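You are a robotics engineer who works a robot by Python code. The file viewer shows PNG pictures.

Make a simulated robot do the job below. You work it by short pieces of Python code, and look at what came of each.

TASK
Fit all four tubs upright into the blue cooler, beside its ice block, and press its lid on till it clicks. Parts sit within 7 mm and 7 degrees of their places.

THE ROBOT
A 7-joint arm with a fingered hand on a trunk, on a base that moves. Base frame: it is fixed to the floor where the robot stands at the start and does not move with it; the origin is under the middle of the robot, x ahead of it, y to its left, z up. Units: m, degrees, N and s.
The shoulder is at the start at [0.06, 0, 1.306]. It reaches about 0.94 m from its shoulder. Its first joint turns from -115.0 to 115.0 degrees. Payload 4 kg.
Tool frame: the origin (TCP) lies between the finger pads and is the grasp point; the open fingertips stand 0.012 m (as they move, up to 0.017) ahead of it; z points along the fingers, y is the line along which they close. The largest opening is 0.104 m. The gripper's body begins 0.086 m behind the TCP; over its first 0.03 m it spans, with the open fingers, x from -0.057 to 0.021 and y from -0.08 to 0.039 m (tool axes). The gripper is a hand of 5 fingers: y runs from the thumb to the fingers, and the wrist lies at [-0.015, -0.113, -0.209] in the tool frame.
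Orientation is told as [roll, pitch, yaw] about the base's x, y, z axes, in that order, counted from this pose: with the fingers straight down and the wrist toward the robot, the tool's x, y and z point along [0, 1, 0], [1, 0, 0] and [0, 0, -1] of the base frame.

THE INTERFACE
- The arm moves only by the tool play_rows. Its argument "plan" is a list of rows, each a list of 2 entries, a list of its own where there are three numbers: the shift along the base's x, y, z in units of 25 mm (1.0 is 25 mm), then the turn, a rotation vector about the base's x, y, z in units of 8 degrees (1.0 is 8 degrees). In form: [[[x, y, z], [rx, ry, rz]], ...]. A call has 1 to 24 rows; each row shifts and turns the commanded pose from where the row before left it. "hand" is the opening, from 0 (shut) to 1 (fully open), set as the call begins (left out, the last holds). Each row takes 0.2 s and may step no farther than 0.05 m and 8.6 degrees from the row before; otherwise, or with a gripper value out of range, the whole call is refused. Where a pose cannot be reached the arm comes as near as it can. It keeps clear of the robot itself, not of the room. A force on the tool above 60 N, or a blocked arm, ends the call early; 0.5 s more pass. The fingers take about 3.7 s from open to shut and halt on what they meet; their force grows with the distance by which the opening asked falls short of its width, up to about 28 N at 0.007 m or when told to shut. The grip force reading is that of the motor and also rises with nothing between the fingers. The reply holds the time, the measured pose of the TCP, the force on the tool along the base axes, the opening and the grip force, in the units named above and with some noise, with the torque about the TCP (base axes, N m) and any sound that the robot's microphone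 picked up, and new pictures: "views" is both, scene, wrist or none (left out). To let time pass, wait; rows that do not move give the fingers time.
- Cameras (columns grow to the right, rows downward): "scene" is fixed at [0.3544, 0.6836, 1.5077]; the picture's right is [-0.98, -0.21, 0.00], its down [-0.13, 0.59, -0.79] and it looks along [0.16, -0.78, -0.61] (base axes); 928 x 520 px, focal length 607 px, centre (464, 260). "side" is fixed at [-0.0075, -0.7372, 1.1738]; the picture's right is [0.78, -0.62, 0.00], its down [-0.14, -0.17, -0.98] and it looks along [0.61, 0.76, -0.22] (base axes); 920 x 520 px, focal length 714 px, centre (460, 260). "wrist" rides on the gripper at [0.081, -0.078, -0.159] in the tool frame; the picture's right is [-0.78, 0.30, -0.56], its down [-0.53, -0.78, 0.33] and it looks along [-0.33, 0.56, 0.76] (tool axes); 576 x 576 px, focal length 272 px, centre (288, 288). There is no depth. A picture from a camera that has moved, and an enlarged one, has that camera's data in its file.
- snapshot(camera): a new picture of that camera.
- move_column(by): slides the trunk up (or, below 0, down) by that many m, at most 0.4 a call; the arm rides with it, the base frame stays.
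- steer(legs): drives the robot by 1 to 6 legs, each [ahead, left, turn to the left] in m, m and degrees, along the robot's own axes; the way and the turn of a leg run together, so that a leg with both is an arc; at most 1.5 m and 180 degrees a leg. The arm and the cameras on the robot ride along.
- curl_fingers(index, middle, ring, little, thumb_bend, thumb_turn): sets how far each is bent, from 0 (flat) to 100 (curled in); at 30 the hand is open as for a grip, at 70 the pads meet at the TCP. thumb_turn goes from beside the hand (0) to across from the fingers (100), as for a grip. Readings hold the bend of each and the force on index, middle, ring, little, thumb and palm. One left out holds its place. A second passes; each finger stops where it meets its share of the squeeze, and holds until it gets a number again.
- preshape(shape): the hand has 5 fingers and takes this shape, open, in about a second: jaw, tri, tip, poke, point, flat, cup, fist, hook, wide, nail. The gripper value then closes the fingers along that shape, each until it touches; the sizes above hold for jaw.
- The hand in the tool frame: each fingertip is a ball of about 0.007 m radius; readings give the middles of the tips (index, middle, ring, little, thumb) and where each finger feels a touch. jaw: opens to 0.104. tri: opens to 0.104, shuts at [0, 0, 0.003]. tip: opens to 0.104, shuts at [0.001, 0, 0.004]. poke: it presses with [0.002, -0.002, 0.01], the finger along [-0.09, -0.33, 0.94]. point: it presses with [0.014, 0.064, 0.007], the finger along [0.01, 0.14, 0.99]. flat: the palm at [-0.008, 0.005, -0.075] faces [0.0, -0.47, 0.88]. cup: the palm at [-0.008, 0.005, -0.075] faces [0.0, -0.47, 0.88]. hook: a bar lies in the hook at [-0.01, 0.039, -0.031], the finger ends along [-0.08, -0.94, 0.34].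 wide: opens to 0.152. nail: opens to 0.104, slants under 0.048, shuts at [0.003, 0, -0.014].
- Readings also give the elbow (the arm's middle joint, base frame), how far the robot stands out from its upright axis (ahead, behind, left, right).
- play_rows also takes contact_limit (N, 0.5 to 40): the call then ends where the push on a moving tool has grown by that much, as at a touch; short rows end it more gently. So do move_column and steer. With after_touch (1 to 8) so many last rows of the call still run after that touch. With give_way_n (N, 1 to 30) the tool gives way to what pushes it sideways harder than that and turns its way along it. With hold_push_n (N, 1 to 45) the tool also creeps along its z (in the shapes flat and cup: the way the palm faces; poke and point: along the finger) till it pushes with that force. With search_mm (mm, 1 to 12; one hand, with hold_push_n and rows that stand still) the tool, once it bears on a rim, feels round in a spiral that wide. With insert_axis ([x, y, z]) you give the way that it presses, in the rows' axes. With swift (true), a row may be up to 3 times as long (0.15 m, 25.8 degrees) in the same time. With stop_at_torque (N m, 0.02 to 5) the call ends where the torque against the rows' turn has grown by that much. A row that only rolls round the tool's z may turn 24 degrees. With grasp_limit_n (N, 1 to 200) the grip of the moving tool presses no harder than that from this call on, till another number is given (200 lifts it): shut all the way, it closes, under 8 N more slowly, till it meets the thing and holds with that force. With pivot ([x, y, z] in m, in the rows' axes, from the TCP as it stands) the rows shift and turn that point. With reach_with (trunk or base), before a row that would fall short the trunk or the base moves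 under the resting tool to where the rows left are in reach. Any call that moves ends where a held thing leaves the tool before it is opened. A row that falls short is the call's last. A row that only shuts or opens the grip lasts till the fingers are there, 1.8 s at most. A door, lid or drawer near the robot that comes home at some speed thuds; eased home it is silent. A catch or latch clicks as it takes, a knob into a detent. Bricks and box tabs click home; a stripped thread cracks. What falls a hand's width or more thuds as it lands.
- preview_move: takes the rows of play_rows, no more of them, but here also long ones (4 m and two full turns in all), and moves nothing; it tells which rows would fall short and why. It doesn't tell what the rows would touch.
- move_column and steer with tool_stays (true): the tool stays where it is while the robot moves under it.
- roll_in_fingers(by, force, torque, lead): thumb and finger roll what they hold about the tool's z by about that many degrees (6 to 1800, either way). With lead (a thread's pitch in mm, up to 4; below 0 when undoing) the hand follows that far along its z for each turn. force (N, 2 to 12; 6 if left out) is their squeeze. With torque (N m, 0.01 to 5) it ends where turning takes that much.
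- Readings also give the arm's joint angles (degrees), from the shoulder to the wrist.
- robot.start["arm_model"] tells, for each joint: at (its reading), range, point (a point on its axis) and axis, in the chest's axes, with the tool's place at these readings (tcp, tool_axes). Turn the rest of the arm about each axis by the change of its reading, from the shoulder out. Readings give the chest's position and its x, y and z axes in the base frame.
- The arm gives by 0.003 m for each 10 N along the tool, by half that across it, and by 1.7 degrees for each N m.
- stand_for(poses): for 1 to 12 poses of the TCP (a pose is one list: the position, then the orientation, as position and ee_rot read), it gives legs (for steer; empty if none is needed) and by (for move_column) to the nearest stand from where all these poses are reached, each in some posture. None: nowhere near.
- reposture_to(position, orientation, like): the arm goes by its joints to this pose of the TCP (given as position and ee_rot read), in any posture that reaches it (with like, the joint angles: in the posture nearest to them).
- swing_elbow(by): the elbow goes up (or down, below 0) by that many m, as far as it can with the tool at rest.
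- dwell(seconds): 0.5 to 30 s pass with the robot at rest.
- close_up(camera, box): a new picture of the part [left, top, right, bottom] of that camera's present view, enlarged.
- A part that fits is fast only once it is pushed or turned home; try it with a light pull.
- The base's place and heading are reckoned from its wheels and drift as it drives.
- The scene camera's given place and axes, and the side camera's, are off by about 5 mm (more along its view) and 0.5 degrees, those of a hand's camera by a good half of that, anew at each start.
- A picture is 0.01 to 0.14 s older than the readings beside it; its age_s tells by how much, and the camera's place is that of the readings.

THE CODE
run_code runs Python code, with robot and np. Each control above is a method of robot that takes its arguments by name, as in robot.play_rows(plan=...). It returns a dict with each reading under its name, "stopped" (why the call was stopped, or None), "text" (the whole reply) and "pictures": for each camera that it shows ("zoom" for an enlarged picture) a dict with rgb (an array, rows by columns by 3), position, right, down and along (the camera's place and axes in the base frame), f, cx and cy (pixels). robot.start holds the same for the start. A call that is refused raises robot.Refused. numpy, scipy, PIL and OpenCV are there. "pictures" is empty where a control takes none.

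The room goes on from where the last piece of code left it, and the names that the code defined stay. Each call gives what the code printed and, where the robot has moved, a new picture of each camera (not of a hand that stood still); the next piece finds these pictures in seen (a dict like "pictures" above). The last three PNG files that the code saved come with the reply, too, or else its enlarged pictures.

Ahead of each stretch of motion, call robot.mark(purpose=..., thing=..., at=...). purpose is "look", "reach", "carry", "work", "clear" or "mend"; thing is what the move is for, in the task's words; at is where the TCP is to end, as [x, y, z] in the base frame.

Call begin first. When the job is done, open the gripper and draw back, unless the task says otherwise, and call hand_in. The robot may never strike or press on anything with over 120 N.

Request:
begin()

```text
The code runs in /workdir/runs/start0.
time_s: 0.0
position: [0.2647, -0.3621, 1.1529]
ee_rot: [-0.1, 0.0, 0.0]
force: [-0.1, 0.2, 0.2]
ft_torque: [0.01, -0.01, -0.01]
opening: 0.1035
grip_force: 0.1
shape: jaw
bend: [30.0, 30.0, 30.0, 30.0, 30.0, 97.0]
finger forces: [0.0, 0.1, 0.0, 0.1, 0.0, 0.0]
fingertips: [[0.0055, 0.0578, 0.0035], [-0.0117, 0.0593, 0.0037], [-0.0278, 0.0587, -0.0006], [-0.0425, 0.0571, -0.0185], [0.0003, -0.0587, 0.002]]
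joint angles: [103.6, 29.3, 33.1, 112.1, 34.3, 37.6, -101.9]
elbow: [0.0179, -0.1672, 1.6109]
trunk travel left (down, up): [-0.886, 0.104]
robot x, y, heading: [0.002, -0.0013, -0.1]
stands out: [0.341, 0.276, 0.276, 0.43]
chest position: [-0.0008, 0.0001, 1.3062]
chest axes: [[1.0, 0.0, -0.0002], [0.0, 1.0, 0.0007], [0.0002, -0.0007, 1.0]]
at 0 s; pictures: scene, wrist, side
```

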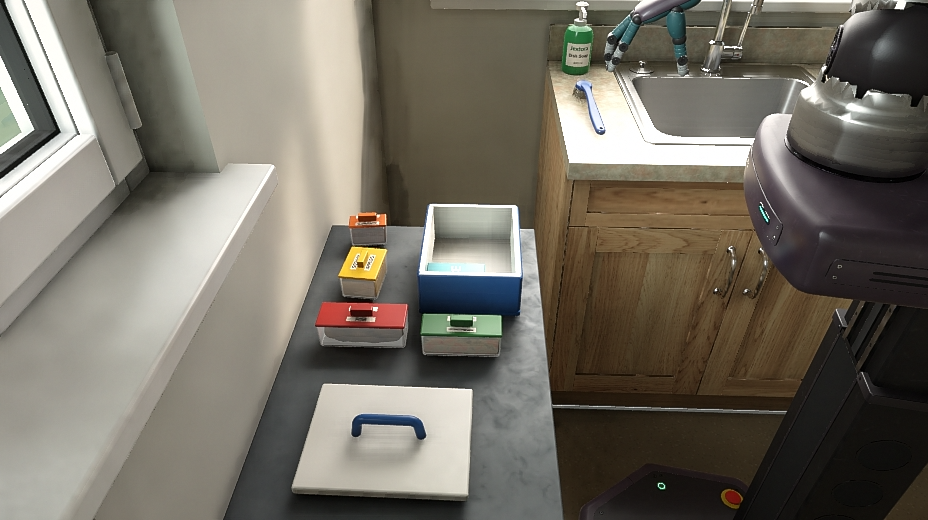

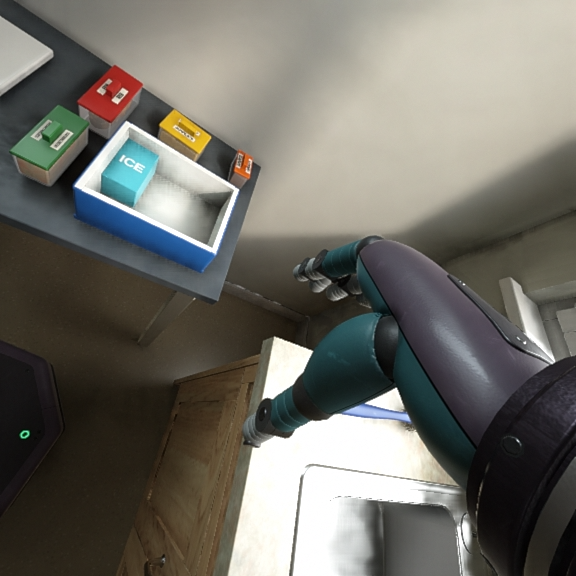

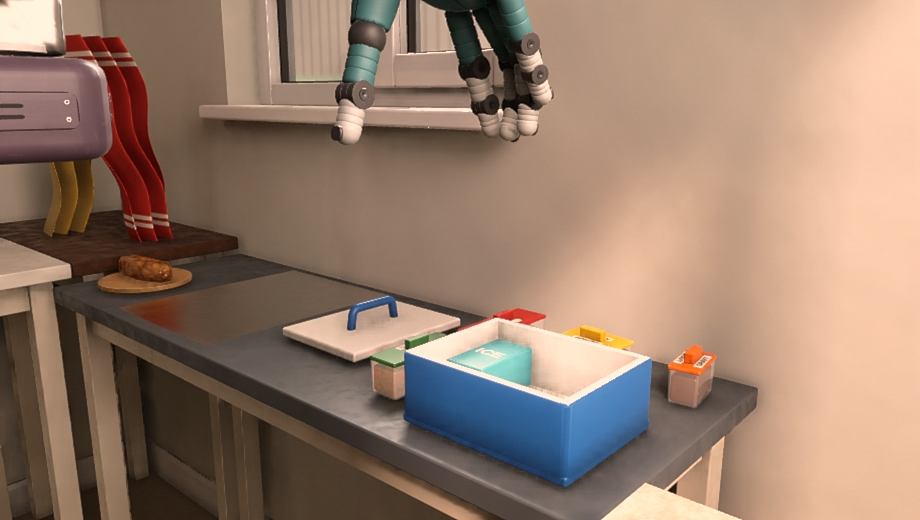

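```python
from PIL import Image
import json
print(robot.start.keys())
print(robot.start['arm_model'])
for k,v in robot.start['pictures'].items():
    print(k,{a:b for a,b in v.items() if a!='rgb'})
def save(p,n): Image.fromarray(p['rgb']).save(n)
Z={}
def zoom(cam,box,name):
    r=robot.close_up(camera=cam,box=box)
    p=r['pictures']['zoom']; Z[name]=p; save(p,name+'.png')
    print(name,p['rgb'].shape,{a:b for a,b in p.items() if a!='rgb'})
    return p
zoom('scene',[300,190,540,370],'s1')
zoom('side',[360,280,730,500],'d1')
zoom('wrist',[0,40,280,290],'w1')
```

```text
dict_keys(['stopped', 'text', 'time_s', 'position', 'ee_rot', 'force', 'ft_torque', 'opening', 'grip_force', 'shape', 'bend', 'finger forces', 'fingertips', 'joint angles', 'elbow', 'trunk travel left (down, up)', 'robot x, y, heading', 'stands out', 'chest position', 'chest axes', 'pictures', 'arm_model'])
{'at': [103.58, 29.31, 33.09, 112.09, 34.27, 37.64, -101.89], 'range': [[-112.0, 112.0], [-18.0, 155.0], [-147.0, 147.0], [2.0, 152.0], [-164.0, 164.0], [-115.0, 115.0], [-172.0, 172.0]], 'point': [[0.0598, 0.0008, -0.0999], [0.0598, 0.0009, 0.0001], [0.0477, -0.049, 0.0917], [0.0195, -0.1654, 0.3054], [0.0617, -0.2324, 0.2262], [0.1512, -0.3748, 0.0578], [0.1933, -0.3749, 0.0019]], 'axis': [[0.0002, -0.0007, -1.0], [0.972, -0.2348, 0.0003], [-0.1151, -0.4753, 0.8723], [0.9261, 0.2663, 0.2673], [0.3762, -0.5983, -0.7075], [0.7814, -0.2055, 0.5893], [0.602, -0.0007, -0.7985]], 'slides': [False, False, False, False, False, False, False], 'tcp': [0.2647, -0.36, -0.1514], 'tool_axes': [[0.0, 1.0, -0.0009], [1.0, 0.0, 0.0002], [0.0002, -0.0009, -1.0]]}
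scene {'position': array([0.3544, 0.6836, 1.5077]), 'right': array([-0.9784, -0.2067,  0.    ]), 'down': array([-0.1256,  0.5945, -0.7943]), 'along': array([ 0.1642, -0.7771, -0.6076]), 'f': 607.0, 'cx': 464.0, 'cy': 260.0, 'age_s': 0.069}
wrist {'position': array([ 0.1873, -0.2809,  1.3138]), 'right': array([ 0.2955, -0.777 ,  0.5559]), 'down': array([-0.7776, -0.5336, -0.3327]), 'along': array([ 0.5551, -0.3339, -0.7618]), 'f': 272.5, 'cx': 288.0, 'cy': 288.0, 'age_s': 0.049}
side {'position': array([-0.0075, -0.7372,  1.1738]), 'right': array([ 0.783, -0.622,  0.   ]), 'down': array([-0.1359, -0.1711, -0.9758]), 'along': array([ 0.6069,  0.7641, -0.2185]), 'f': 714.3, 'cx': 460.0, 'cy': 260.0, 'age_s': 0.095}
s1 (520, 928, 3) {'position': array([0.3544, 0.6836, 1.5077]), 'right': array([-0.9784, -0.2067,  0.    ]), 'down': array([-0.1256,  0.5945, -0.7943]), 'along': array([ 0.1642, -0.7771, -0.6076]), 'f': 1753.7, 'cx': 591.1, 'cy': 202.2, 'age_s': 0.069}
d1 (520, 920, 3) {'position': array([-0.0075, -0.7372,  1.1738]), 'right': array([ 0.783, -0.622,  0.   ]), 'down': array([-0.1359, -0.1711, -0.9758]), 'along': array([ 0.6069,  0.7641, -0.2185]), 'f': 1688.4, 'cx': 259.1, 'cy': -47.3, 'age_s': 0.095}
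w1 (576, 576, 3) {'position': array([ 0.1873, -0.2809,  1.3138]), 'right': array([ 0.2955, -0.777 ,  0.5559]), 'down': array([-0.7776, -0.5336, -0.3327]), 'along': array([ 0.5551, -0.3339, -0.7618]), 'f': 560.6, 'cx': 592.5, 'cy': 541.0, 'age_s': 0.049}
at 0 s; pictures: s1.png, d1.png, w1.png
```

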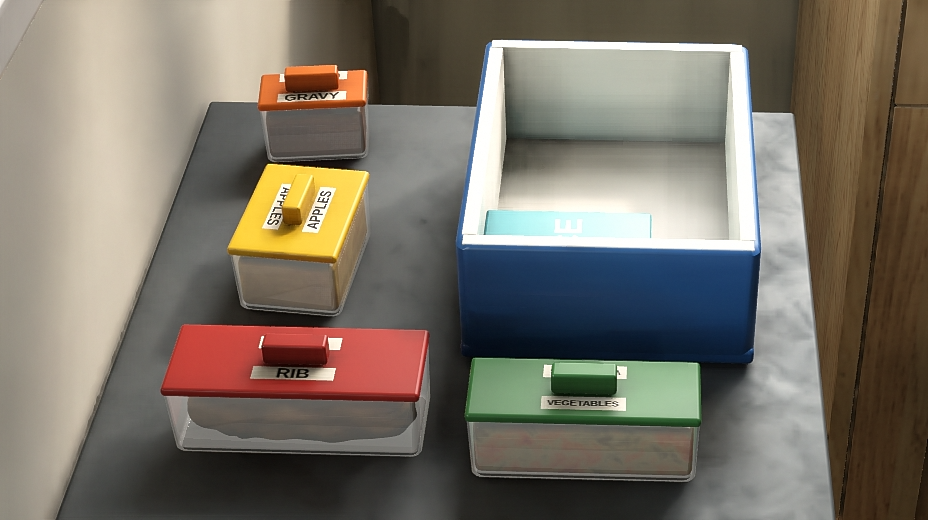

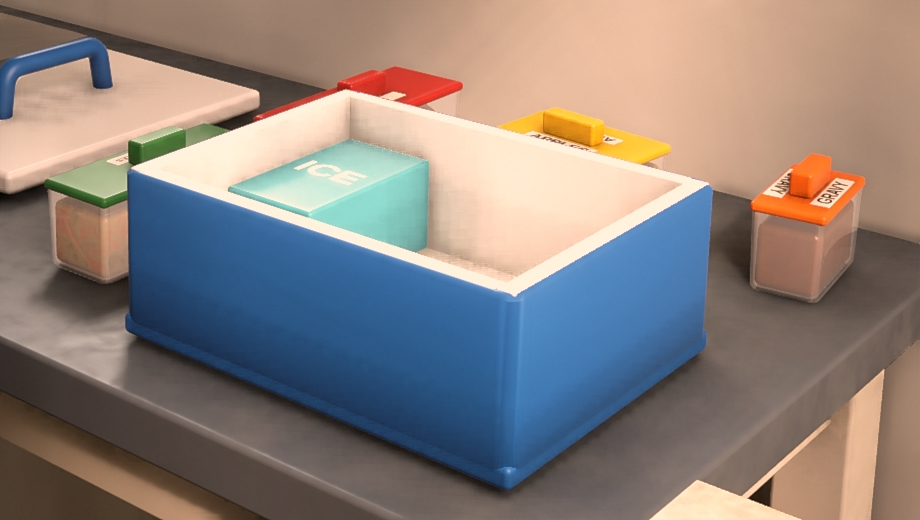

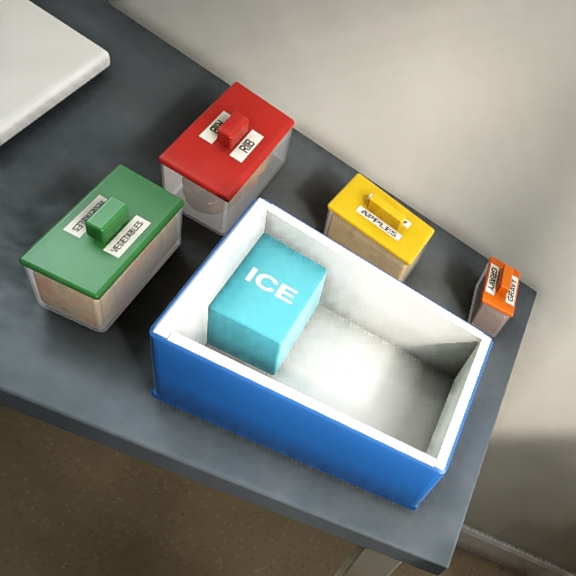

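```python
zoom('scene',[400,195,540,325],'s_c')
zoom('side',[395,310,660,492],'d_c')
zoom('wrist',[68,105,248,285],'w_c')
```

```text
s_c (520, 928, 3) {'position': array([0.3544, 0.6836, 1.5077]), 'right': array([-0.9784, -0.2067,  0.    ]), 'down': array([-0.1256,  0.5945, -0.7943]), 'along': array([ 0.1642, -0.7771, -0.6076]), 'f': 2428.2, 'cx': 440.0, 'cy': 260.0, 'age_s': 0.069}
d_c (520, 920, 3) {'position': array([-0.0075, -0.7372,  1.1738]), 'right': array([ 0.783, -0.622,  0.   ]), 'down': array([-0.1359, -0.1711, -0.9758]), 'along': array([ 0.6069,  0.7641, -0.2185]), 'f': 2041.0, 'cx': 267.1, 'cy': -142.9, 'age_s': 0.095}
w_c (576, 576, 3) {'position': array([ 0.1873, -0.2809,  1.3138]), 'right': array([ 0.2955, -0.777 ,  0.5559]), 'down': array([-0.7776, -0.5336, -0.3327]), 'along': array([ 0.5551, -0.3339, -0.7618]), 'f': 872.0, 'cx': 704.0, 'cy': 585.6, 'age_s': 0.049}
at 0 s; pictures: s_c.png, d_c.png, w_c.png
```

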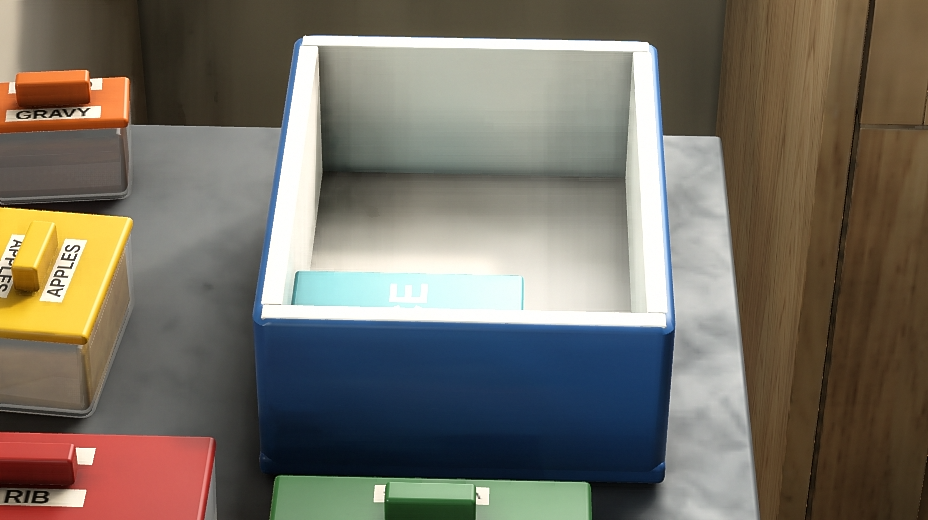

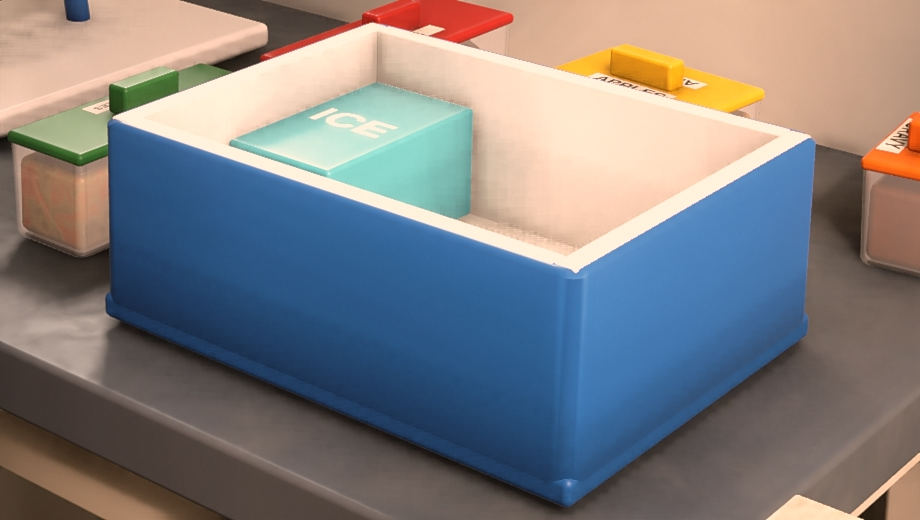

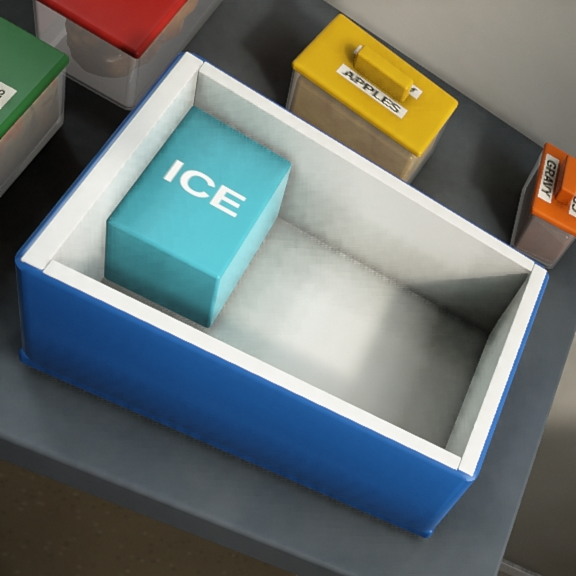

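```python
zoom('scene',[310,292,415,355],'s_r')
zoom('scene',[410,300,515,365],'s_g')
zoom('scene',[325,205,405,305],'s_yo')
```

```text
s_r (520, 928, 3) {'position': array([0.3544, 0.6836, 1.5077]), 'right': array([-0.9784, -0.2067,  0.    ]), 'down': array([-0.1256,  0.5945, -0.7943]), 'along': array([ 0.1642, -0.7771, -0.6076]), 'f': 5010.5, 'cx': 1301.8, 'cy': -264.1, 'age_s': 0.069}
s_g (520, 928, 3) {'position': array([0.3544, 0.6836, 1.5077]), 'right': array([-0.9784, -0.2067,  0.    ]), 'down': array([-0.1256,  0.5945, -0.7943]), 'along': array([ 0.1642, -0.7771, -0.6076]), 'f': 4856.3, 'cx': 476.0, 'cy': -320.0, 'age_s': 0.069}
s_yo (520, 928, 3) {'position': array([0.3544, 0.6836, 1.5077]), 'right': array([-0.9784, -0.2067,  0.    ]), 'down': array([-0.1256,  0.5945, -0.7943]), 'along': array([ 0.1642, -0.7771, -0.6076]), 'f': 3156.6, 'cx': 978.8, 'cy': 286.0, 'age_s': 0.069}
at 0 s; pictures: s_r.png, s_g.png, s_yo.png
```

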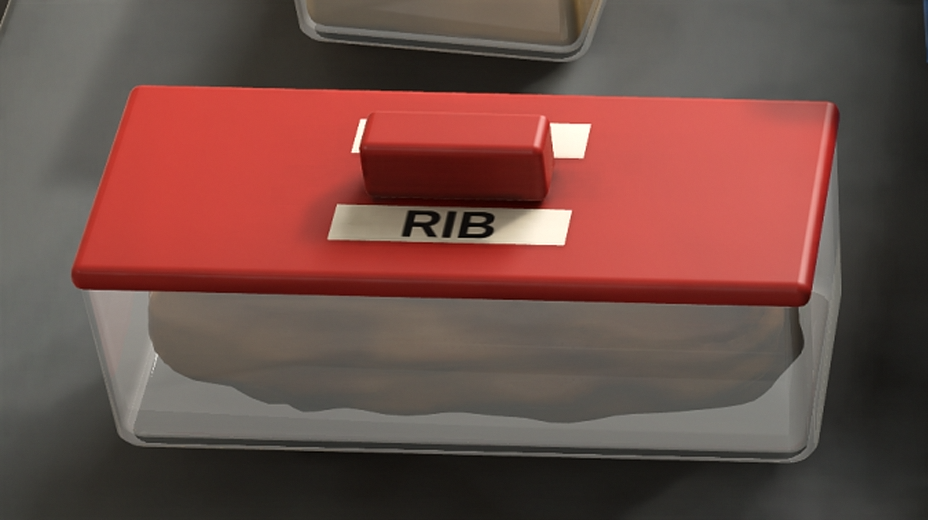

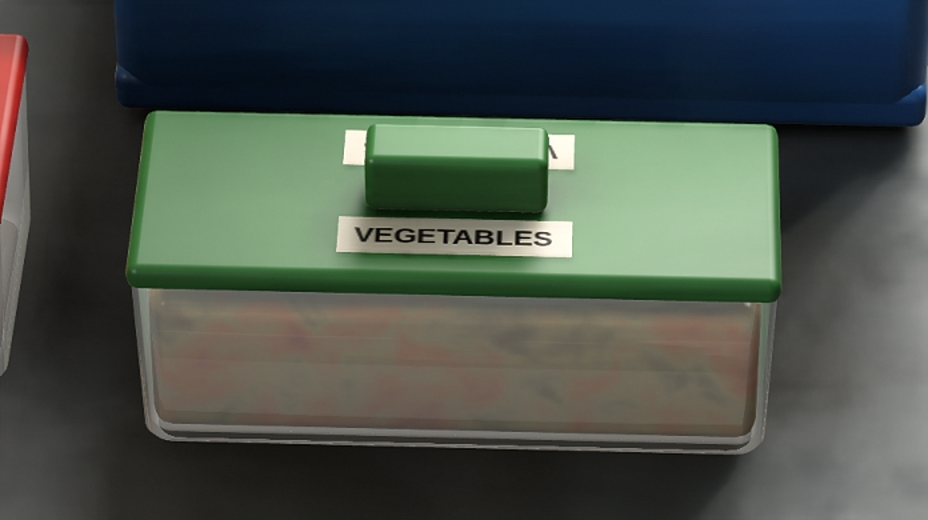

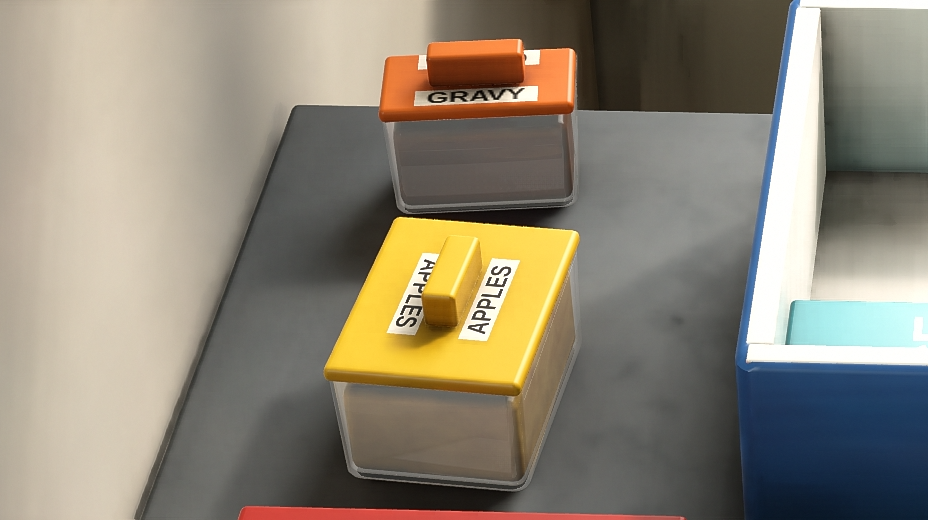

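```python
zoom('wrist',[2,98,98,194],'w_g')
zoom('wrist',[62,55,158,151],'w_r')
zoom('wrist',[155,98,261,204],'w_yo')
```

```text
w_g (576, 576, 3) {'position': array([ 0.1873, -0.2809,  1.3138]), 'right': array([ 0.2955, -0.777 ,  0.5559]), 'down': array([-0.7776, -0.5336, -0.3327]), 'along': array([ 0.5551, -0.3339, -0.7618]), 'f': 1635.0, 'cx': 1716.0, 'cy': 1140.0, 'age_s': 0.049}
w_r (576, 576, 3) {'position': array([ 0.1873, -0.2809,  1.3138]), 'right': array([ 0.2955, -0.777 ,  0.5559]), 'down': array([-0.7776, -0.5336, -0.3327]), 'along': array([ 0.5551, -0.3339, -0.7618]), 'f': 1635.0, 'cx': 1356.0, 'cy': 1398.0, 'age_s': 0.049}
w_yo (576, 576, 3) {'position': array([ 0.1873, -0.2809,  1.3138]), 'right': array([ 0.2955, -0.777 ,  0.5559]), 'down': array([-0.7776, -0.5336, -0.3327]), 'along': array([ 0.5551, -0.3339, -0.7618]), 'f': 1480.8, 'cx': 722.7, 'cy': 1032.5, 'age_s': 0.049}
at 0 s; pictures: w_g.png, w_r.png, w_yo.png
```

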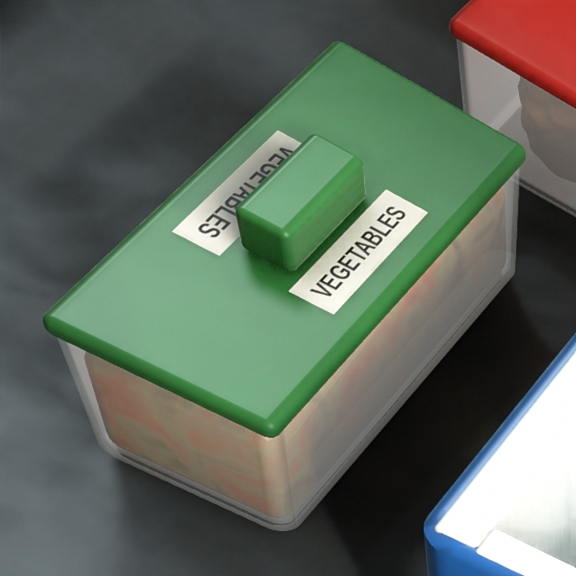

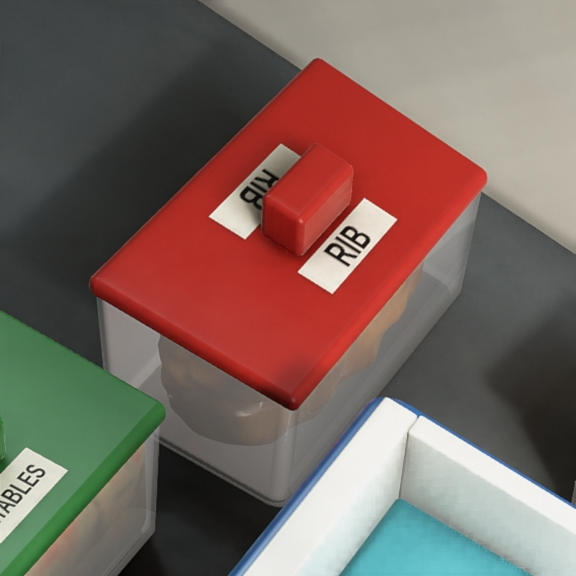

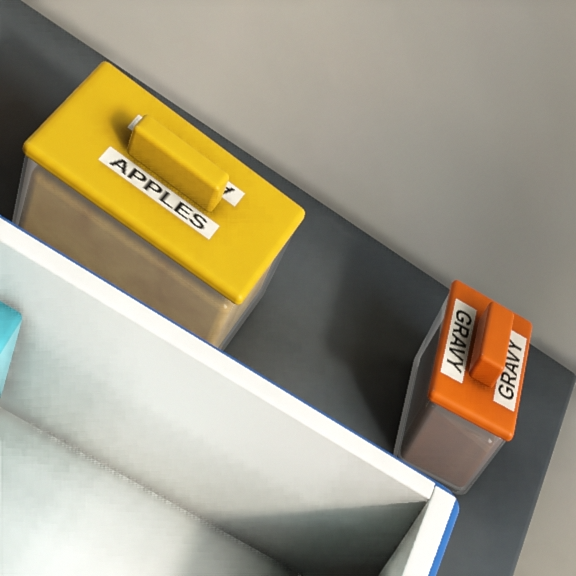

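```python
zoom('scene',[285,375,485,510],'s_l')
zoom('side',[275,285,470,405],'d_l')
zoom('side',[550,310,730,412],'d_yo')
```

```text
s_l (520, 928, 3) {'position': array([0.3544, 0.6836, 1.5077]), 'right': array([-0.9784, -0.2067,  0.    ]), 'down': array([-0.1256,  0.5945, -0.7943]), 'along': array([ 0.1642, -0.7771, -0.6076]), 'f': 2338.2, 'cx': 768.3, 'cy': -443.0, 'age_s': 0.069}
d_l (520, 920, 3) {'position': array([-0.0075, -0.7372,  1.1738]), 'right': array([ 0.783, -0.622,  0.   ]), 'down': array([-0.1359, -0.1711, -0.9758]), 'along': array([ 0.6069,  0.7641, -0.2185]), 'f': 3095.5, 'cx': 839.2, 'cy': -108.3, 'age_s': 0.095}
d_yo (520, 920, 3) {'position': array([-0.0075, -0.7372,  1.1738]), 'right': array([ 0.783, -0.622,  0.   ]), 'down': array([-0.1359, -0.1711, -0.9758]), 'along': array([ 0.6069,  0.7641, -0.2185]), 'f': 3641.8, 'cx': -457.6, 'cy': -254.9, 'age_s': 0.095}
at 0 s; pictures: s_l.png, d_l.png, d_yo.png
```

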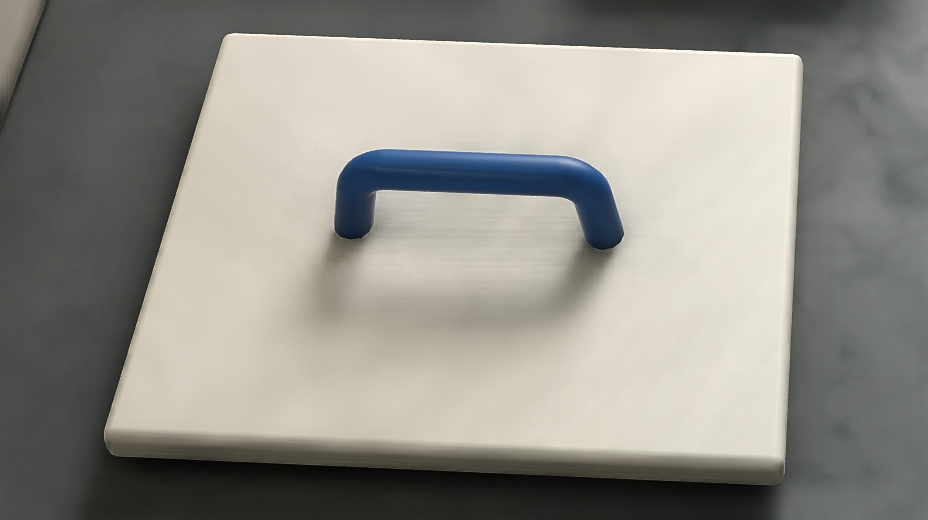

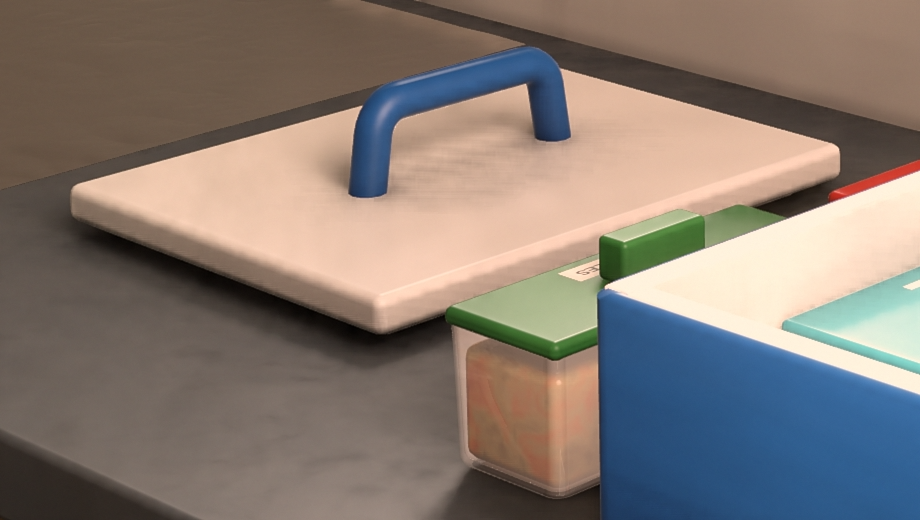

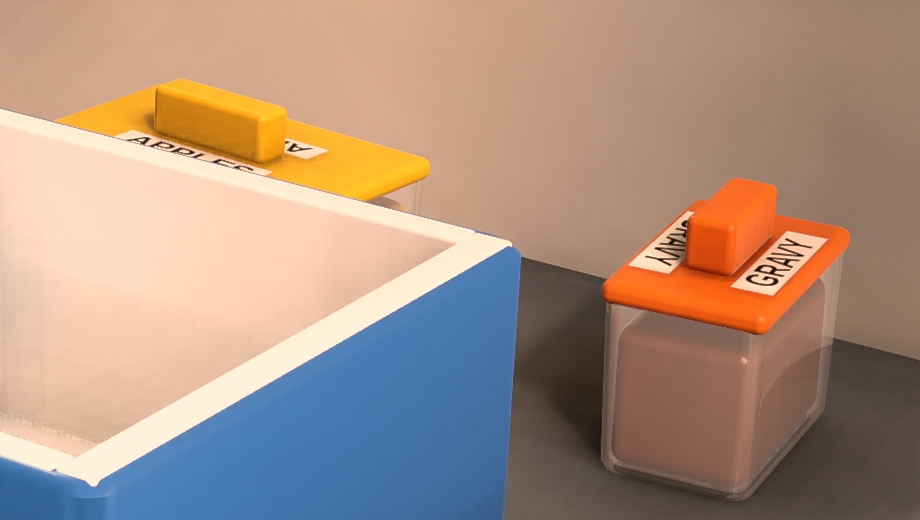

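```python
from scipy.optimize import least_squares
from scipy.spatial.transform import Rotation as Rot
def camR(p): 
    M=np.array([p['right'],p['down'],p['along']],float); U,_,V=np.linalg.svd(M); return U@V
def proj(p,X,c=np.zeros(6)):
    R=camR(p); d=(np.atleast_2d(X)-p['position'])@R.T
    d=Rot.from_rotvec(c[3:]).apply(d-c[:3])
    return np.c_[p['cx']+p['f']*d[:,0]/d[:,2],p['cy']+p['f']*d[:,1]/d[:,2]]
def ray(p,uv,c=np.zeros(6)):
    R=camR(p); d=np.array([(uv[0]-p['cx'])/p['f'],(uv[1]-p['cy'])/p['f'],1.])
    d=Rot.from_rotvec(c[3:]).inv().apply(d)
    return p['position']+c[:3]@R, d@R/np.linalg.norm(d)
def onz(p,uv,z,c=np.zeros(6)):
    o,d=ray(p,uv,c); return o+d*(z-o[2])/d[2]
# params
P0=dict(zt=0.75,
 c_x=.5,c_y=-.15,c_a=0,c_L=.15,c_W=.24,c_z=.85,c_f=.76,i_L=.1,i_W=.07,i_z=.82,i_x=0.,i_y=0.,
 r_x=.62,r_y=.05,r_a=0,r_L=.13,r_W=.07,r_z=.81,
 g_x=.48,g_y=.05,g_a=0,g_L=.13,g_W=.07,g_z=.81,
 y_x=.65,y_y=-.1,y_a=0,y_L=.07,y_W=.1,y_z=.81,
 o_x=.67,o_y=-.2,o_a=0,o_L=.07,o_W=.04,o_z=.81,
 k_L=.036,k_W=.012,k_h=.016,
 l_x=.55,l_y=.25,l_a=0,l_L=.24,l_W=.18,l_z=.775)
def rect(P,n,su,sv,z,L=None,W=None):
    a=P[n+'_a']; L=P[n+'_L'] if L is None else L; W=P[n+'_W'] if W is None else W
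    u=su*L/2; v=sv*W/2
    return np.array([P[n+'_x']+u*np.cos(a)-v*np.sin(a),P[n+'_y']+u*np.sin(a)+v*np.cos(a),z])
def pt(P,k,su,sv):
    if k=='c': return rect(P,'c',su,sv,P['c_z'])
    if k=='cf': return rect(P,'c',su,sv,P['c_f'])
    if k in('i','if'):
        u=P['c_L']/2-P['i_x']-(P['i_L'] if su<0 else 0); v=P['c_W']/2-P['i_y']-(P['i_W'] if sv<0 else 0)
        return rect(P,'c',1,1,P['i_z'] if k=='i' else P['c_f'],2*u,2*v)
    if len(k)==1: return rect(P,k,su,sv,P[k+'_z'])
    if k[1]=='k':
        L,W=(P['k_L'],P['k_W']) if k[0]!='y' else (P['k_W'],P['k_L'])
        if k[0]=='o': L=P['ko_L']
        return rect(P,k[0],su,sv,P[k[0]+'_z']+P['k_h'],L,W)
    if k[1]=='b': return rect(P,k[0],su,sv,P['zt'],P[k[0]+'_L']-.007,P[k[0]+'_W']-.007)
P0['ko_L']=.033
obs=[
('s_c','c',1,-1,318,46),('s_c','c',-1,-1,634,52),('s_c','c',1,1,281,305),('s_c','c',-1,1,647,312),('s_c','cf',1,-1,323,171),('s_c','cf',-1,-1,626,178),('s_c','i',1,-1,295,271),('s_c','i',-1,-1,523,276),
('d_c','c',1,1,378,31),('d_c','c',1,-1,779,137),('d_c','c',-1,-1,567,256),('d_c','c',-1,1,146,117),('d_c','i',1,1,378,83),('d_c','i',1,-1,472,110),('d_c','i',-1,-1,329,172),('d_c','i',-1,1,229,142),
('w_c','c',1,1,198,71),('w_c','c',-1,1,53,260),('w_c','c',-1,-1,461,458),('w_c','c',1,-1,530,273),('w_c','i',1,1,195,107),('w_c','i',1,-1,292,162),('w_c','i',-1,-1,218,278),('w_c','i',-1,1,107,217),('w_c','if',-1,-1,210,327),('w_c','cf',1,-1,490,333),
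('s_r','r',1,-1,133,85),('s_r','r',-1,-1,838,102),('s_r','r',1,1,71,273),('s_r','r',-1,1,810,291),
('s_r','rk',1,-1,369,112),('s_r','rk',-1,-1,549,116),('s_r','rk',1,1,360,148),('s_r','rk',-1,1,543,153),
('s_g','g',1,-1,147,111),('s_g','g',-1,-1,777,125),('s_g','g',1,1,126,272),('s_g','g',-1,1,780,286),
('s_g','gk',1,-1,368,124),('s_g','gk',-1,-1,548,128),('s_g','gk',1,1,365,160),('s_g','gk',-1,1,548,164),
('s_yo','y',1,-1,395,217),('s_yo','y',-1,-1,580,231),('s_yo','y',1,1,324,371),('s_yo','y',-1,1,521,387),
('s_yo','yk',1,-1,446,235),('s_yo','yk',-1,-1,481,237),('s_yo','yk',1,1,422,293),('s_yo','yk',-1,1,456,295),
('s_yo','o',1,-1,385,56),('s_yo','o',-1,-1,576,47),('s_yo','o',1,1,379,113),('s_yo','o',-1,1,574,104),
('s_yo','ok',1,-1,428,42),('s_yo','ok',-1,-1,523,38),
('w_g','g',1,1,337,39),('w_g','g',1,-1,526,148),('w_g','g',-1,-1,272,426),('w_g','g',-1,1,42,318),
('w_g','gk',1,1,313,133),('w_g','gk',1,-1,363,158),('w_g','gk',-1,-1,287,236),('w_g','gk',-1,1,236,210),
('w_r','r',1,1,317,56),('w_r','r',1,-1,488,174),('w_r','r',-1,-1,295,402),('w_r','r',-1,1,89,281),
('w_r','rk',1,1,316,142),('w_r','rk',1,-1,354,166),('w_r','rk',-1,-1,302,222),('w_r','rk',-1,1,264,198),
('w_yo','y',1,1,106,60),('w_yo','y',1,-1,306,209),('w_yo','y',-1,-1,240,298),('w_yo','y',-1,1,23,145),
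('w_yo','o',1,1,455,279),('w_yo','o',1,-1,533,320),('w_yo','o',-1,-1,513,436),('w_yo','o',-1,1,430,396),
('d_yo','o',-1,1,602,283),('d_yo','o',-1,-1,763,319),('d_yo','o',1,-1,851,229),('d_yo','y',1,-1,431,159),
('d_yo','ok',-1,1,686,221),('d_yo','ok',-1,-1,732,229),('d_yo','ok',1,-1,777,184),('d_yo','ok',1,1,735,177),
('d_yo','yk',-1,1,155,85),('d_yo','yk',-1,-1,260,119),('d_yo','yk',1,-1,287,108),('d_yo','yk',1,1,182,78),
('d_l','g',-1,1,445,309),('d_l','g',-1,-1,556,344),('d_l','g',1,1,741,204),('d_l','gk',-1,1,599,236),('d_l','gk',-1,-1,623,242),('d_l','gk',1,-1,705,215),('d_l','gk',1,1,681,209),
('d_l','l',-1,1,69,186),('d_l','l',-1,-1,380,299),('d_l','l',1,-1,841,144),
('s_l','l',1,-1,225,33),('s_l','l',-1,-1,803,56),('s_l','l',1,1,103,433),('s_l','l',-1,1,785,463),
('d_l','gb',-1,-1,557,499),('d_yo','ob',-1,-1,742,502),('s_g','gb',1,1,153,440),('s_g','gb',-1,1,757,455),('s_r','rb',1,1,125,446),('s_r','rb',-1,1,806,464),('w_g','gb',-1,-1,291,531),
]
CAMS={'s':0,'d':1,'w':2}
def fit(obs,P0):
    keys=list(P0)
    def unpack(x): return dict(zip(keys,x[:len(keys)])), x[len(keys):].reshape(3,6)
    def res(x):
        P,C=unpack(x); r=[]
        for im,k,su,sv,u,v in obs:
            p=Z[im]; X=pt(P,k,su,sv); d=np.linalg.norm(X-p['position'])
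            sig=max(0.0005*p['f']/d,1.2)*(2 if k[-1]=='b' else 1)
            r+=list((proj(p,X,C[CAMS[im[0]]])[0]-[u,v])/sig)
        for i,s in enumerate([1,1,.55]):
            r+=list(C[i,:3]/(np.array([.003,.003,.005])*s))+list(C[i,3:]/(np.radians(.35)*s))
        r+=[(P['i_x']-.001)/.002,(P['i_y']-.001)/.002]
        return np.array(r)
    s=least_squares(res,np.r_[[P0[k] for k in keys],np.zeros(18)],loss='soft_l1',x_scale='jac')
    cov=np.linalg.pinv(s.jac.T@s.jac); sd=np.sqrt(np.diag(cov))
    P,C=unpack(s.x); return P,C,dict(zip(keys,sd)),res(s.x)
P,C,sd,r=fit(obs,P0)
for k in P: print(k, round(np.degrees(P[k]),2) if k.endswith('_a') else round(P[k]*1000,1), round(sd[k]*1000,1))
print(C[:,:3]*1000,np.degrees(C[:,3:]),np.sqrt(np.mean(r**2)))
for o,e in zip(obs,r[:2*len(obs)].reshape(-1,2)):
    if abs(e).max()>2: print(o,e)
```

```text
zt 801.0 2.9
c_x 527.0 2.4
c_y -186.8 2.2
c_a 9.97 3.0
c_L 150.9 0.8
c_W 200.5 1.0
c_z 889.3 2.6
c_f 816.5 2.9
i_L 99.4 0.7
i_W 53.9 0.6
i_z 865.1 2.6
i_x 0.4 0.5
i_y 0.3 0.5
r_x 667.0 2.8
r_y 7.5 2.8
r_a 10.05 3.5
r_L 141.5 0.8
r_W 54.9 0.4
r_z 850.4 2.7
g_x 505.2 2.3
g_y -2.4 2.5
g_a 10.17 3.6
g_L 126.6 0.7
g_W 46.8 0.3
g_z 850.3 2.7
y_x 711.9 3.1
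y_y -124.2 2.6
y_a 4.72 4.6
y_L 67.6 0.6
y_W 88.3 0.6
y_z 850.6 2.7
o_x 749.5 3.3
o_y -256.1 2.6
o_a 16.8 5.4
o_L 72.7 0.6
o_W 38.8 0.4
o_z 850.6 2.8
k_L 34.9 0.3
k_W 10.9 0.2
k_h 14.2 0.2
l_x 562.8 2.6
l_y 200.1 3.1
l_a 9.31 3.3
l_L 223.2 1.2
l_W 171.3 1.0
l_z 820.7 2.9
ko_L 36.3 0.8
[[-0.55459043 -2.0091029  -2.46341122]
 [-1.11073993 -0.07852127  1.02051568]
 [-0.11149731  0.33903162  1.17400451]] [[-0.29164515  0.09526186  0.02048372]
 [ 0.30593546 -0.1181697   0.09617625]
 [ 0.19173885  0.34438831  0.18269706]] 0.7170818622994485
('d_c', 'c', -1, 1, 146, 117) [-2.39686654  0.58282963]
('w_c', 'i', -1, 1, 107, 217) [0.50632044 3.10054766]
('s_yo', 'yk', 1, -1, 446, 235) [ 2.16532369 -0.5809591 ]
('w_yo', 'o', -1, 1, 430, 396) [ 0.79461589 -2.11916979]
at 0 s; pictures: none, as the robot has not moved
```

```python
S0=robot.start['pictures']
for n,uv in dict(far_wall=(331,225),far_front=(535,229),near_front=(561,519),near_wall=(224,519)).items():
    print(n,onz(S0['scene'],uv,P['zt'],C[0]).round(3))
for z in (1.1,1.12,1.14,1.16):
    print(z,'sill',onz(S0['scene'],(276,165),z,C[0]).round(3),onz(S0['scene'],(228,164),z,C[0]).round(3),onz(S0['scene'],(80,519),z,C[0]).round(3), proj(S0['side'],onz(S0['scene'],(276,165),z,C[0]),C[1]).round(),proj(S0['side'],onz(S0['scene'],(80,519),z,C[0]),C[1]).round())
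print('leg',onz(S0['wrist'],(143,343),0,C[2]).round(3),'base',onz(S0['wrist'],(64,428),0.15,C[2]).round(3),onz(S0['wrist'],(55,365),0.15,C[2]).round(3))
def cpt(u,v,z=0,P=None):
    P=P or globals()['P']
    return rect(P,'c',1,1,z,2*u-P['c_L'],2*v-P['c_W'])
tg=dict(r=cpt(.151-.030,.073,.875),g=cpt(.0255,.2005-.0655,.875),y=cpt(.0465,.036,.875),o=cpt(.071,.108,.875))
print(tg)
for s in (100,-80):
    poses=[[P['r_x'],P['r_y'],.86,0,0,s],[P['g_x'],P['g_y'],.86,0,0,s],[P['y_x'],P['y_y'],.86,0,0,4.7],[P['o_x'],P['o_y'],.86,0,0,s+7],[P['l_x'],P['l_y'],.85,0,0,s],
      [*tg['r'],0,0,10],[*tg['g'],0,0,10],[*tg['y'],0,0,s],[*tg['o'],0,0,10]]
    poses=[[float(a) for a in p] for p in poses]
    print(s,robot.stand_for(poses=poses)['text'])
    for p in poses: print('  ',np.round(p,3),robot.stand_for(poses=[p])['text'].replace('\n',' | '))
```

```text
far_wall [ 0.849 -0.294  0.801]
far_front [ 0.428 -0.368  0.801]
near_front [0.322 0.262 0.801]
near_wall [0.731 0.349 0.801]
1.1 sill [ 0.775 -0.009  1.1  ] [0.843 0.002 1.1  ] [0.673 0.512 1.1  ] [[568. 148.]] [[333. 135.]]
1.12 sill [0.754 0.025 1.12 ] [0.819 0.036 1.12 ] [0.658 0.52  1.12 ] [[542. 134.]] [[324. 124.]]
1.14 sill [0.734 0.059 1.14 ] [0.795 0.069 1.14 ] [0.642 0.529 1.14 ] [[517. 119.]] [[314. 114.]]
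1.16 sill [0.713 0.092 1.16 ] [0.771 0.102 1.16 ] [0.627 0.537 1.16 ] [[492. 105.]] [[304. 103.]]
leg [ 0.46  -0.311  0.   ] base [ 0.107 -0.254  0.15 ] [ 0.252 -0.122  0.15 ]
{'r': array([ 0.57656427, -0.20574464,  0.875     ]), 'g': array([ 0.47177328, -0.16121264,  0.875     ]), 'y': array([ 0.50959408, -0.2550827 ,  0.875     ]), 'o': array([ 0.5212603 , -0.17992853,  0.875     ])}
100 legs: [[0.3, 0.0, 0.0]]
by: -0.1
   [6.67e-01 8.00e-03 8.60e-01 0.00e+00 0.00e+00 1.00e+02] legs: [[0.15, 0.0, 0.0]] | by: 0.0
   [ 5.05e-01 -2.00e-03  8.60e-01  0.00e+00  0.00e+00  1.00e+02] legs: [] | by: 0.0
   [ 0.712 -0.124  0.86   0.     0.     4.7  ] legs: [[0.075, 0.0, 0.0]] | by: 0.0
   [  0.749  -0.256   0.86    0.      0.    107.   ] legs: [[0.3, 0.0, 0.0]] | by: -0.2
   [  0.563   0.2     0.85    0.      0.    100.   ] legs: [[0.075, 0.0, 0.0]] | by: 0.0
   [ 0.577 -0.206  0.875  0.     0.    10.   ] legs: [] | by: 0.0
   [ 0.472 -0.161  0.875  0.     0.    10.   ] legs: [] | by: 0.0
   [  0.51   -0.255   0.875   0.      0.    100.   ] legs: [[0.075, -0.075, 0.0]] | by: 0.0
   [ 0.521 -0.18   0.875  0.     0.    10.   ] legs: [] | by: 0.0
-80 legs: [[0.15, -0.075, 0.0]]
by: 0.0
   [ 6.67e-01  8.00e-03  8.60e-01  0.00e+00  0.00e+00 -8.00e+01] legs: [[0.075, 0.0, 0.0]] | by: 0.0
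   [ 5.05e-01 -2.00e-03  8.60e-01  0.00e+00  0.00e+00 -8.00e+01] legs: [] | by: 0.0
   [ 0.712 -0.124  0.86   0.     0.     4.7  ] legs: [[0.075, 0.0, 0.0]] | by: 0.0
   [  0.749  -0.256   0.86    0.      0.    -73.   ] legs: [[0.15, -0.075, 0.0]] | by: 0.0
   [  0.563   0.2     0.85    0.      0.    -80.   ] legs: [[0.075, 0.0, 0.0]] | by: 0.0
   [ 0.577 -0.206  0.875  0.     0.    10.   ] legs: [] | by: 0.0
   [ 0.472 -0.161  0.875  0.     0.    10.   ] legs: [] | by: 0.0
   [  0.51   -0.255   0.875   0.      0.    -80.   ] legs: [] | by: 0.0
   [ 0.521 -0.18   0.875  0.     0.    10.   ] legs: [] | by: 0.0
at 0 s; pictures: scene, wrist, side
```

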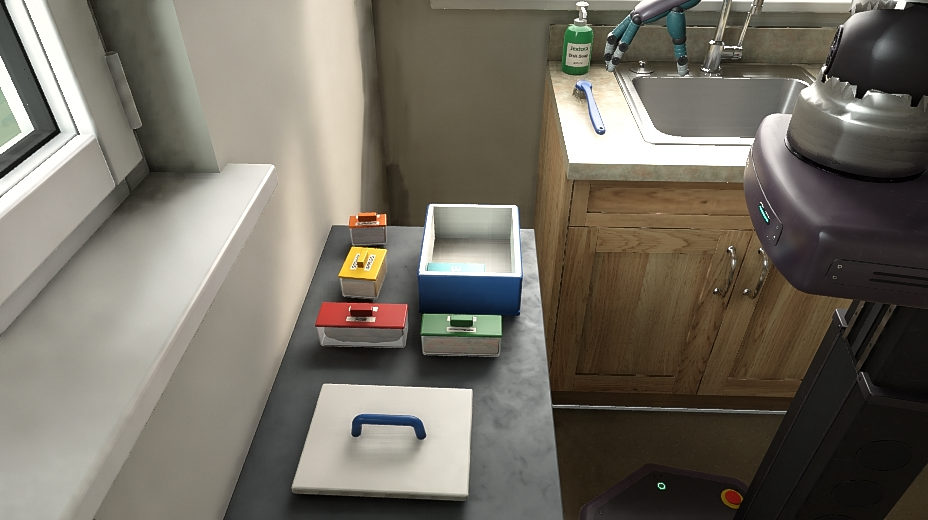

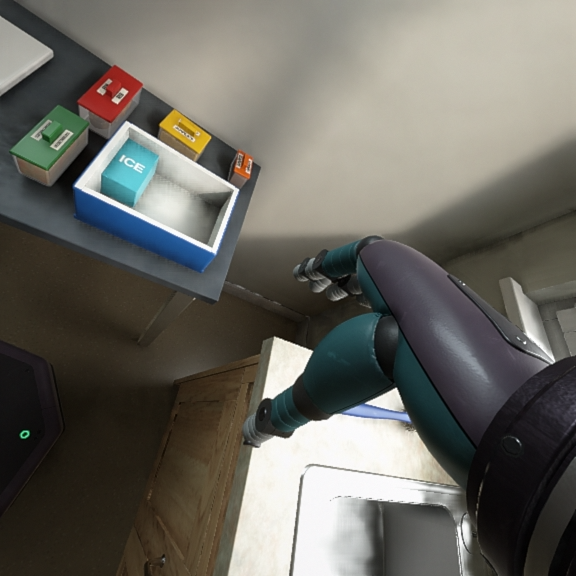

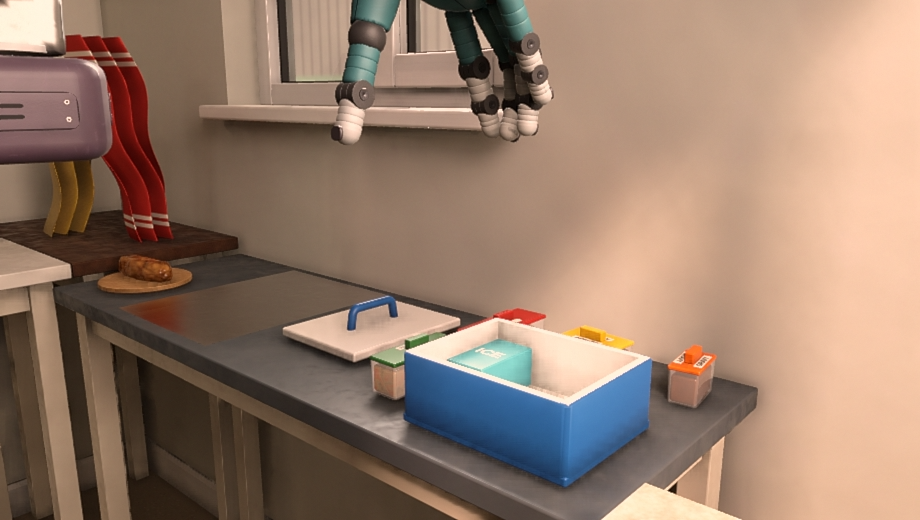

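```python
AM=robot.start['arm_model']
q0=np.array(AM['at']); pts=np.array(AM['point']); axs=np.array(AM['axis']); axs/=np.linalg.norm(axs,axis=1)[:,None]
rng=np.array(AM['range'])
R0=np.array([[0,1,0],[1,0,0],[0,0,-1.]]).T
def Rtool(rpy): return Rot.from_euler('xyz',rpy,degrees=True).as_matrix()@R0
def fk(q):
    R=np.eye(3); t=np.zeros(3); J=[]
    for i in range(7):
        J.append(R@pts[i]+t)
        Ri=Rot.from_rotvec(axs[i]*np.radians(q[i]-q0[i])).as_matrix()
        t=t+R@(pts[i]-Ri@pts[i]); R=R@Ri
    return R@np.array(AM['tcp'])+t, R@np.array(AM['tool_axes']).T, np.array(J)
def ik(p,Rt,q,chest):
    def f(x):
        a,b,_=fk(x); return np.r_[(a+chest-p)*1000,np.degrees(Rot.from_matrix(b@Rt.T).as_rotvec())*3,(x-q)*0.02]
    s=least_squares(f,np.clip(q,rng[:,0]+.01,rng[:,1]-.01),bounds=(rng[:,0],rng[:,1]))
    return s.x,np.linalg.norm(s.fun[:6])
def chain(seq,chest):
    q=q0.copy(); p=np.array(AM['tcp'])+chest; y=0
    for n,pp,yy in seq:
        e=0
        for t in np.linspace(0,1,7)[1:]:
            q,ee=ik(p+(np.array(pp)-p)*t,Rtool([0,0,y+(yy-y)*t]),q,chest); e=max(e,ee)
        p=np.array(pp);y=yy
        print('  ',n,yy,q.round(),round(e,1),(fk(q)[2][3]+chest).round(2))
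G=lambda n:[P[n+'_x'],P[n+'_y'],.862]
for chest in ([.17,-.03,1.306],[.2,-.03,1.306]):
  for s in (100,-80):
    print(chest,s)
    chain([('r',G('r'),s),('R',tg['r'],10),('g',G('g'),s),('G',tg['g'],10),('y',G('y'),5),('Y',tg['y'],s),('o',G('o'),s+7),('O',tg['o'],10),('l',G('l'),s),('L',[.527,-.187,.93],10)],np.array(chest))
def tri(*a):
    A=np.zeros((3,3));b=np.zeros(3)
    for p,uv,c in a:
        o,d=ray(p,uv,c); M=np.eye(3)-np.outer(d,d); A+=M;b+=M@o
    return np.linalg.solve(A,b)
print('counter corner',tri((S0['scene'],(567,164),C[0]),(S0['wrist'],(274,337),C[2]),(S0['side'],(645,483),C[1])))
```

```text
[0.17, -0.03, 1.306] 100
   r 100 [  30.   81.   30.   81.    3.   39. -122.] 0.0 [ 0.53 -0.2   1.36]
   R 10 [  85.   86.   42.  113.   18.  -17. -108.] 0.0 [ 0.26 -0.38  1.33]
   g 100 [  45.   78.   29.  111.   -5.   19. -126.] 0.0 [ 0.47 -0.27  1.38]
   G 10 [ 102.   90.   37.  128.    4.  -25. -111.] 0.0 [ 0.16 -0.37  1.31]
   y 5 [  62.   94.   51.   99.   32.  -30. -106.] 0.0 [ 0.39 -0.34  1.28]
   Y 100 [  63.   76.   22.   86.   -6.   53. -146.] 0.0 [ 0.38 -0.33  1.39]
   o 107 [  33.  105.   27.   10.   -3.   94. -139.] 0.1 [ 0.51 -0.21  1.21]
   O 10 [  95.   90.   42.  122.   14.  -23. -114.] 0.0 [ 0.2  -0.38  1.31]
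   l 100 [  11.   80.   33.   99.   17.   12. -119.] 0.0 [ 0.57 -0.1   1.37]
   L 10 [  92.   77.   44.  126.   17.  -19. -106.] 0.0 [ 0.22 -0.37  1.38]
[0.17, -0.03, 1.306] -80
   r -80 [ 26. 103.  62.  91.  58. -97. -25.] 0.0 [ 0.54 -0.18  1.23]
   R 10 [ 74.  78.  32. 113. -16. -17. -63.] 0.0 [ 0.32 -0.36  1.38]
   g -80 [  42.  119.   58.  118.   41. -115.  -13.] 0.0 [ 0.46 -0.24  1.14]
   G 10 [ 62.  73.   8. 128. -42. -42. -34.] 0.0 [ 0.39 -0.32  1.41]
   y 5 [ 34.  74.  18.  99. -12. -23. -27.] 0.0 [ 0.51 -0.22  1.4 ]
   Y -80 [ 41.  71.  14. 120.  47. -54.  -3.] 0.0 [ 0.48 -0.25  1.42]
   o -73 [ 30.  79.  22.  79.  78. -46. -46.] 0.0 [ 0.53 -0.2   1.37]
   O 10 [ 70.  74.  21. 122. -34. -29. -44.] 0.0 [ 0.35 -0.34  1.4 ]
   l -80 [   1.  118.   79.   87.   57. -115.   -9.] 0.0 [ 0.54 -0.03  1.14]
   L 10 [ 77.  66.  29. 126. -26. -21. -51.] 0.0 [ 0.3  -0.34  1.45]
[0.2, -0.03, 1.306] 100
   r 100 [  32.   80.   30.   88.    3.   35. -124.] 0.0 [ 0.55 -0.21  1.37]
   R 10 [  90.   87.   42.  116.   16.  -18. -111.] 0.0 [ 0.26 -0.38  1.33]
   g 100 [  47.   79.   28.  115.   -5.   15. -129.] 0.0 [ 0.5  -0.28  1.38]
   G 10 [ 109.   90.   34.  130.    2.  -23. -115.] 0.0 [ 0.15 -0.36  1.31]
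   y 5 [  68.   96.   52.  104.   29.  -33. -109.] 0.0 [ 0.39 -0.35  1.27]
   Y 100 [  67.   75.   22.   91.   -8.   51. -148.] 0.0 [ 0.39 -0.34  1.4 ]
   o 107 [  39.   96.   27.   32.   -5.   83. -140.] 0.0 [ 0.53 -0.25  1.27]
   O 10 [ 101.   90.   40.  124.   12.  -22. -117.] 0.0 [ 0.19 -0.37  1.31]
   l 100 [  12.   81.   34.  105.   19.    7. -123.] 0.0 [ 0.6  -0.1   1.36]
   L 10 [  98.   78.   43.  129.   15.  -19. -110.] 0.0 [ 0.21 -0.37  1.38]
[0.2, -0.03, 1.306] -80
   r -80 [  29.  106.   63.   97.   55. -100.  -22.] 0.0 [ 0.55 -0.19  1.21]
   R 10 [ 77.  77.  30. 116. -24. -19. -58.] 0.0 [ 0.33 -0.36  1.38]
   g -80 [  42.  118.   54.  121.   42. -115.   -7.] 0.0 [ 0.49 -0.24  1.14]
   G 10 [ 50.  74.  -6. 130. -47. -56. -23.] 0.0 [ 0.47 -0.29  1.4 ]
   y 5 [ 29.  72.  10. 104. -21. -29. -12.] 0.0 [ 0.55 -0.19  1.42]
   Y -80 [ 35.  71.   6. 124.  41. -51.   9.] 0.0 [ 0.53 -0.22  1.42]
   o -73 [ 24.  75.  11.  85.  80. -38. -37.] 0.0 [ 0.57 -0.17  1.39]
   O 10 [ 62.  72.   9. 124. -44. -38. -29.] 0.0 [ 0.42 -0.32  1.42]
   l -80 [   0.  118.   76.   91.   59. -115.   -3.] 0.0 [ 0.57 -0.03  1.14]
   L 10 [ 70.  62.  18. 129. -44. -29. -31.] 0.0 [ 0.37 -0.32  1.47]
counter corner [ 0.37759675 -0.46340869  0.90812548]
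at 0 s; pictures: none, as the robot has not moved
```

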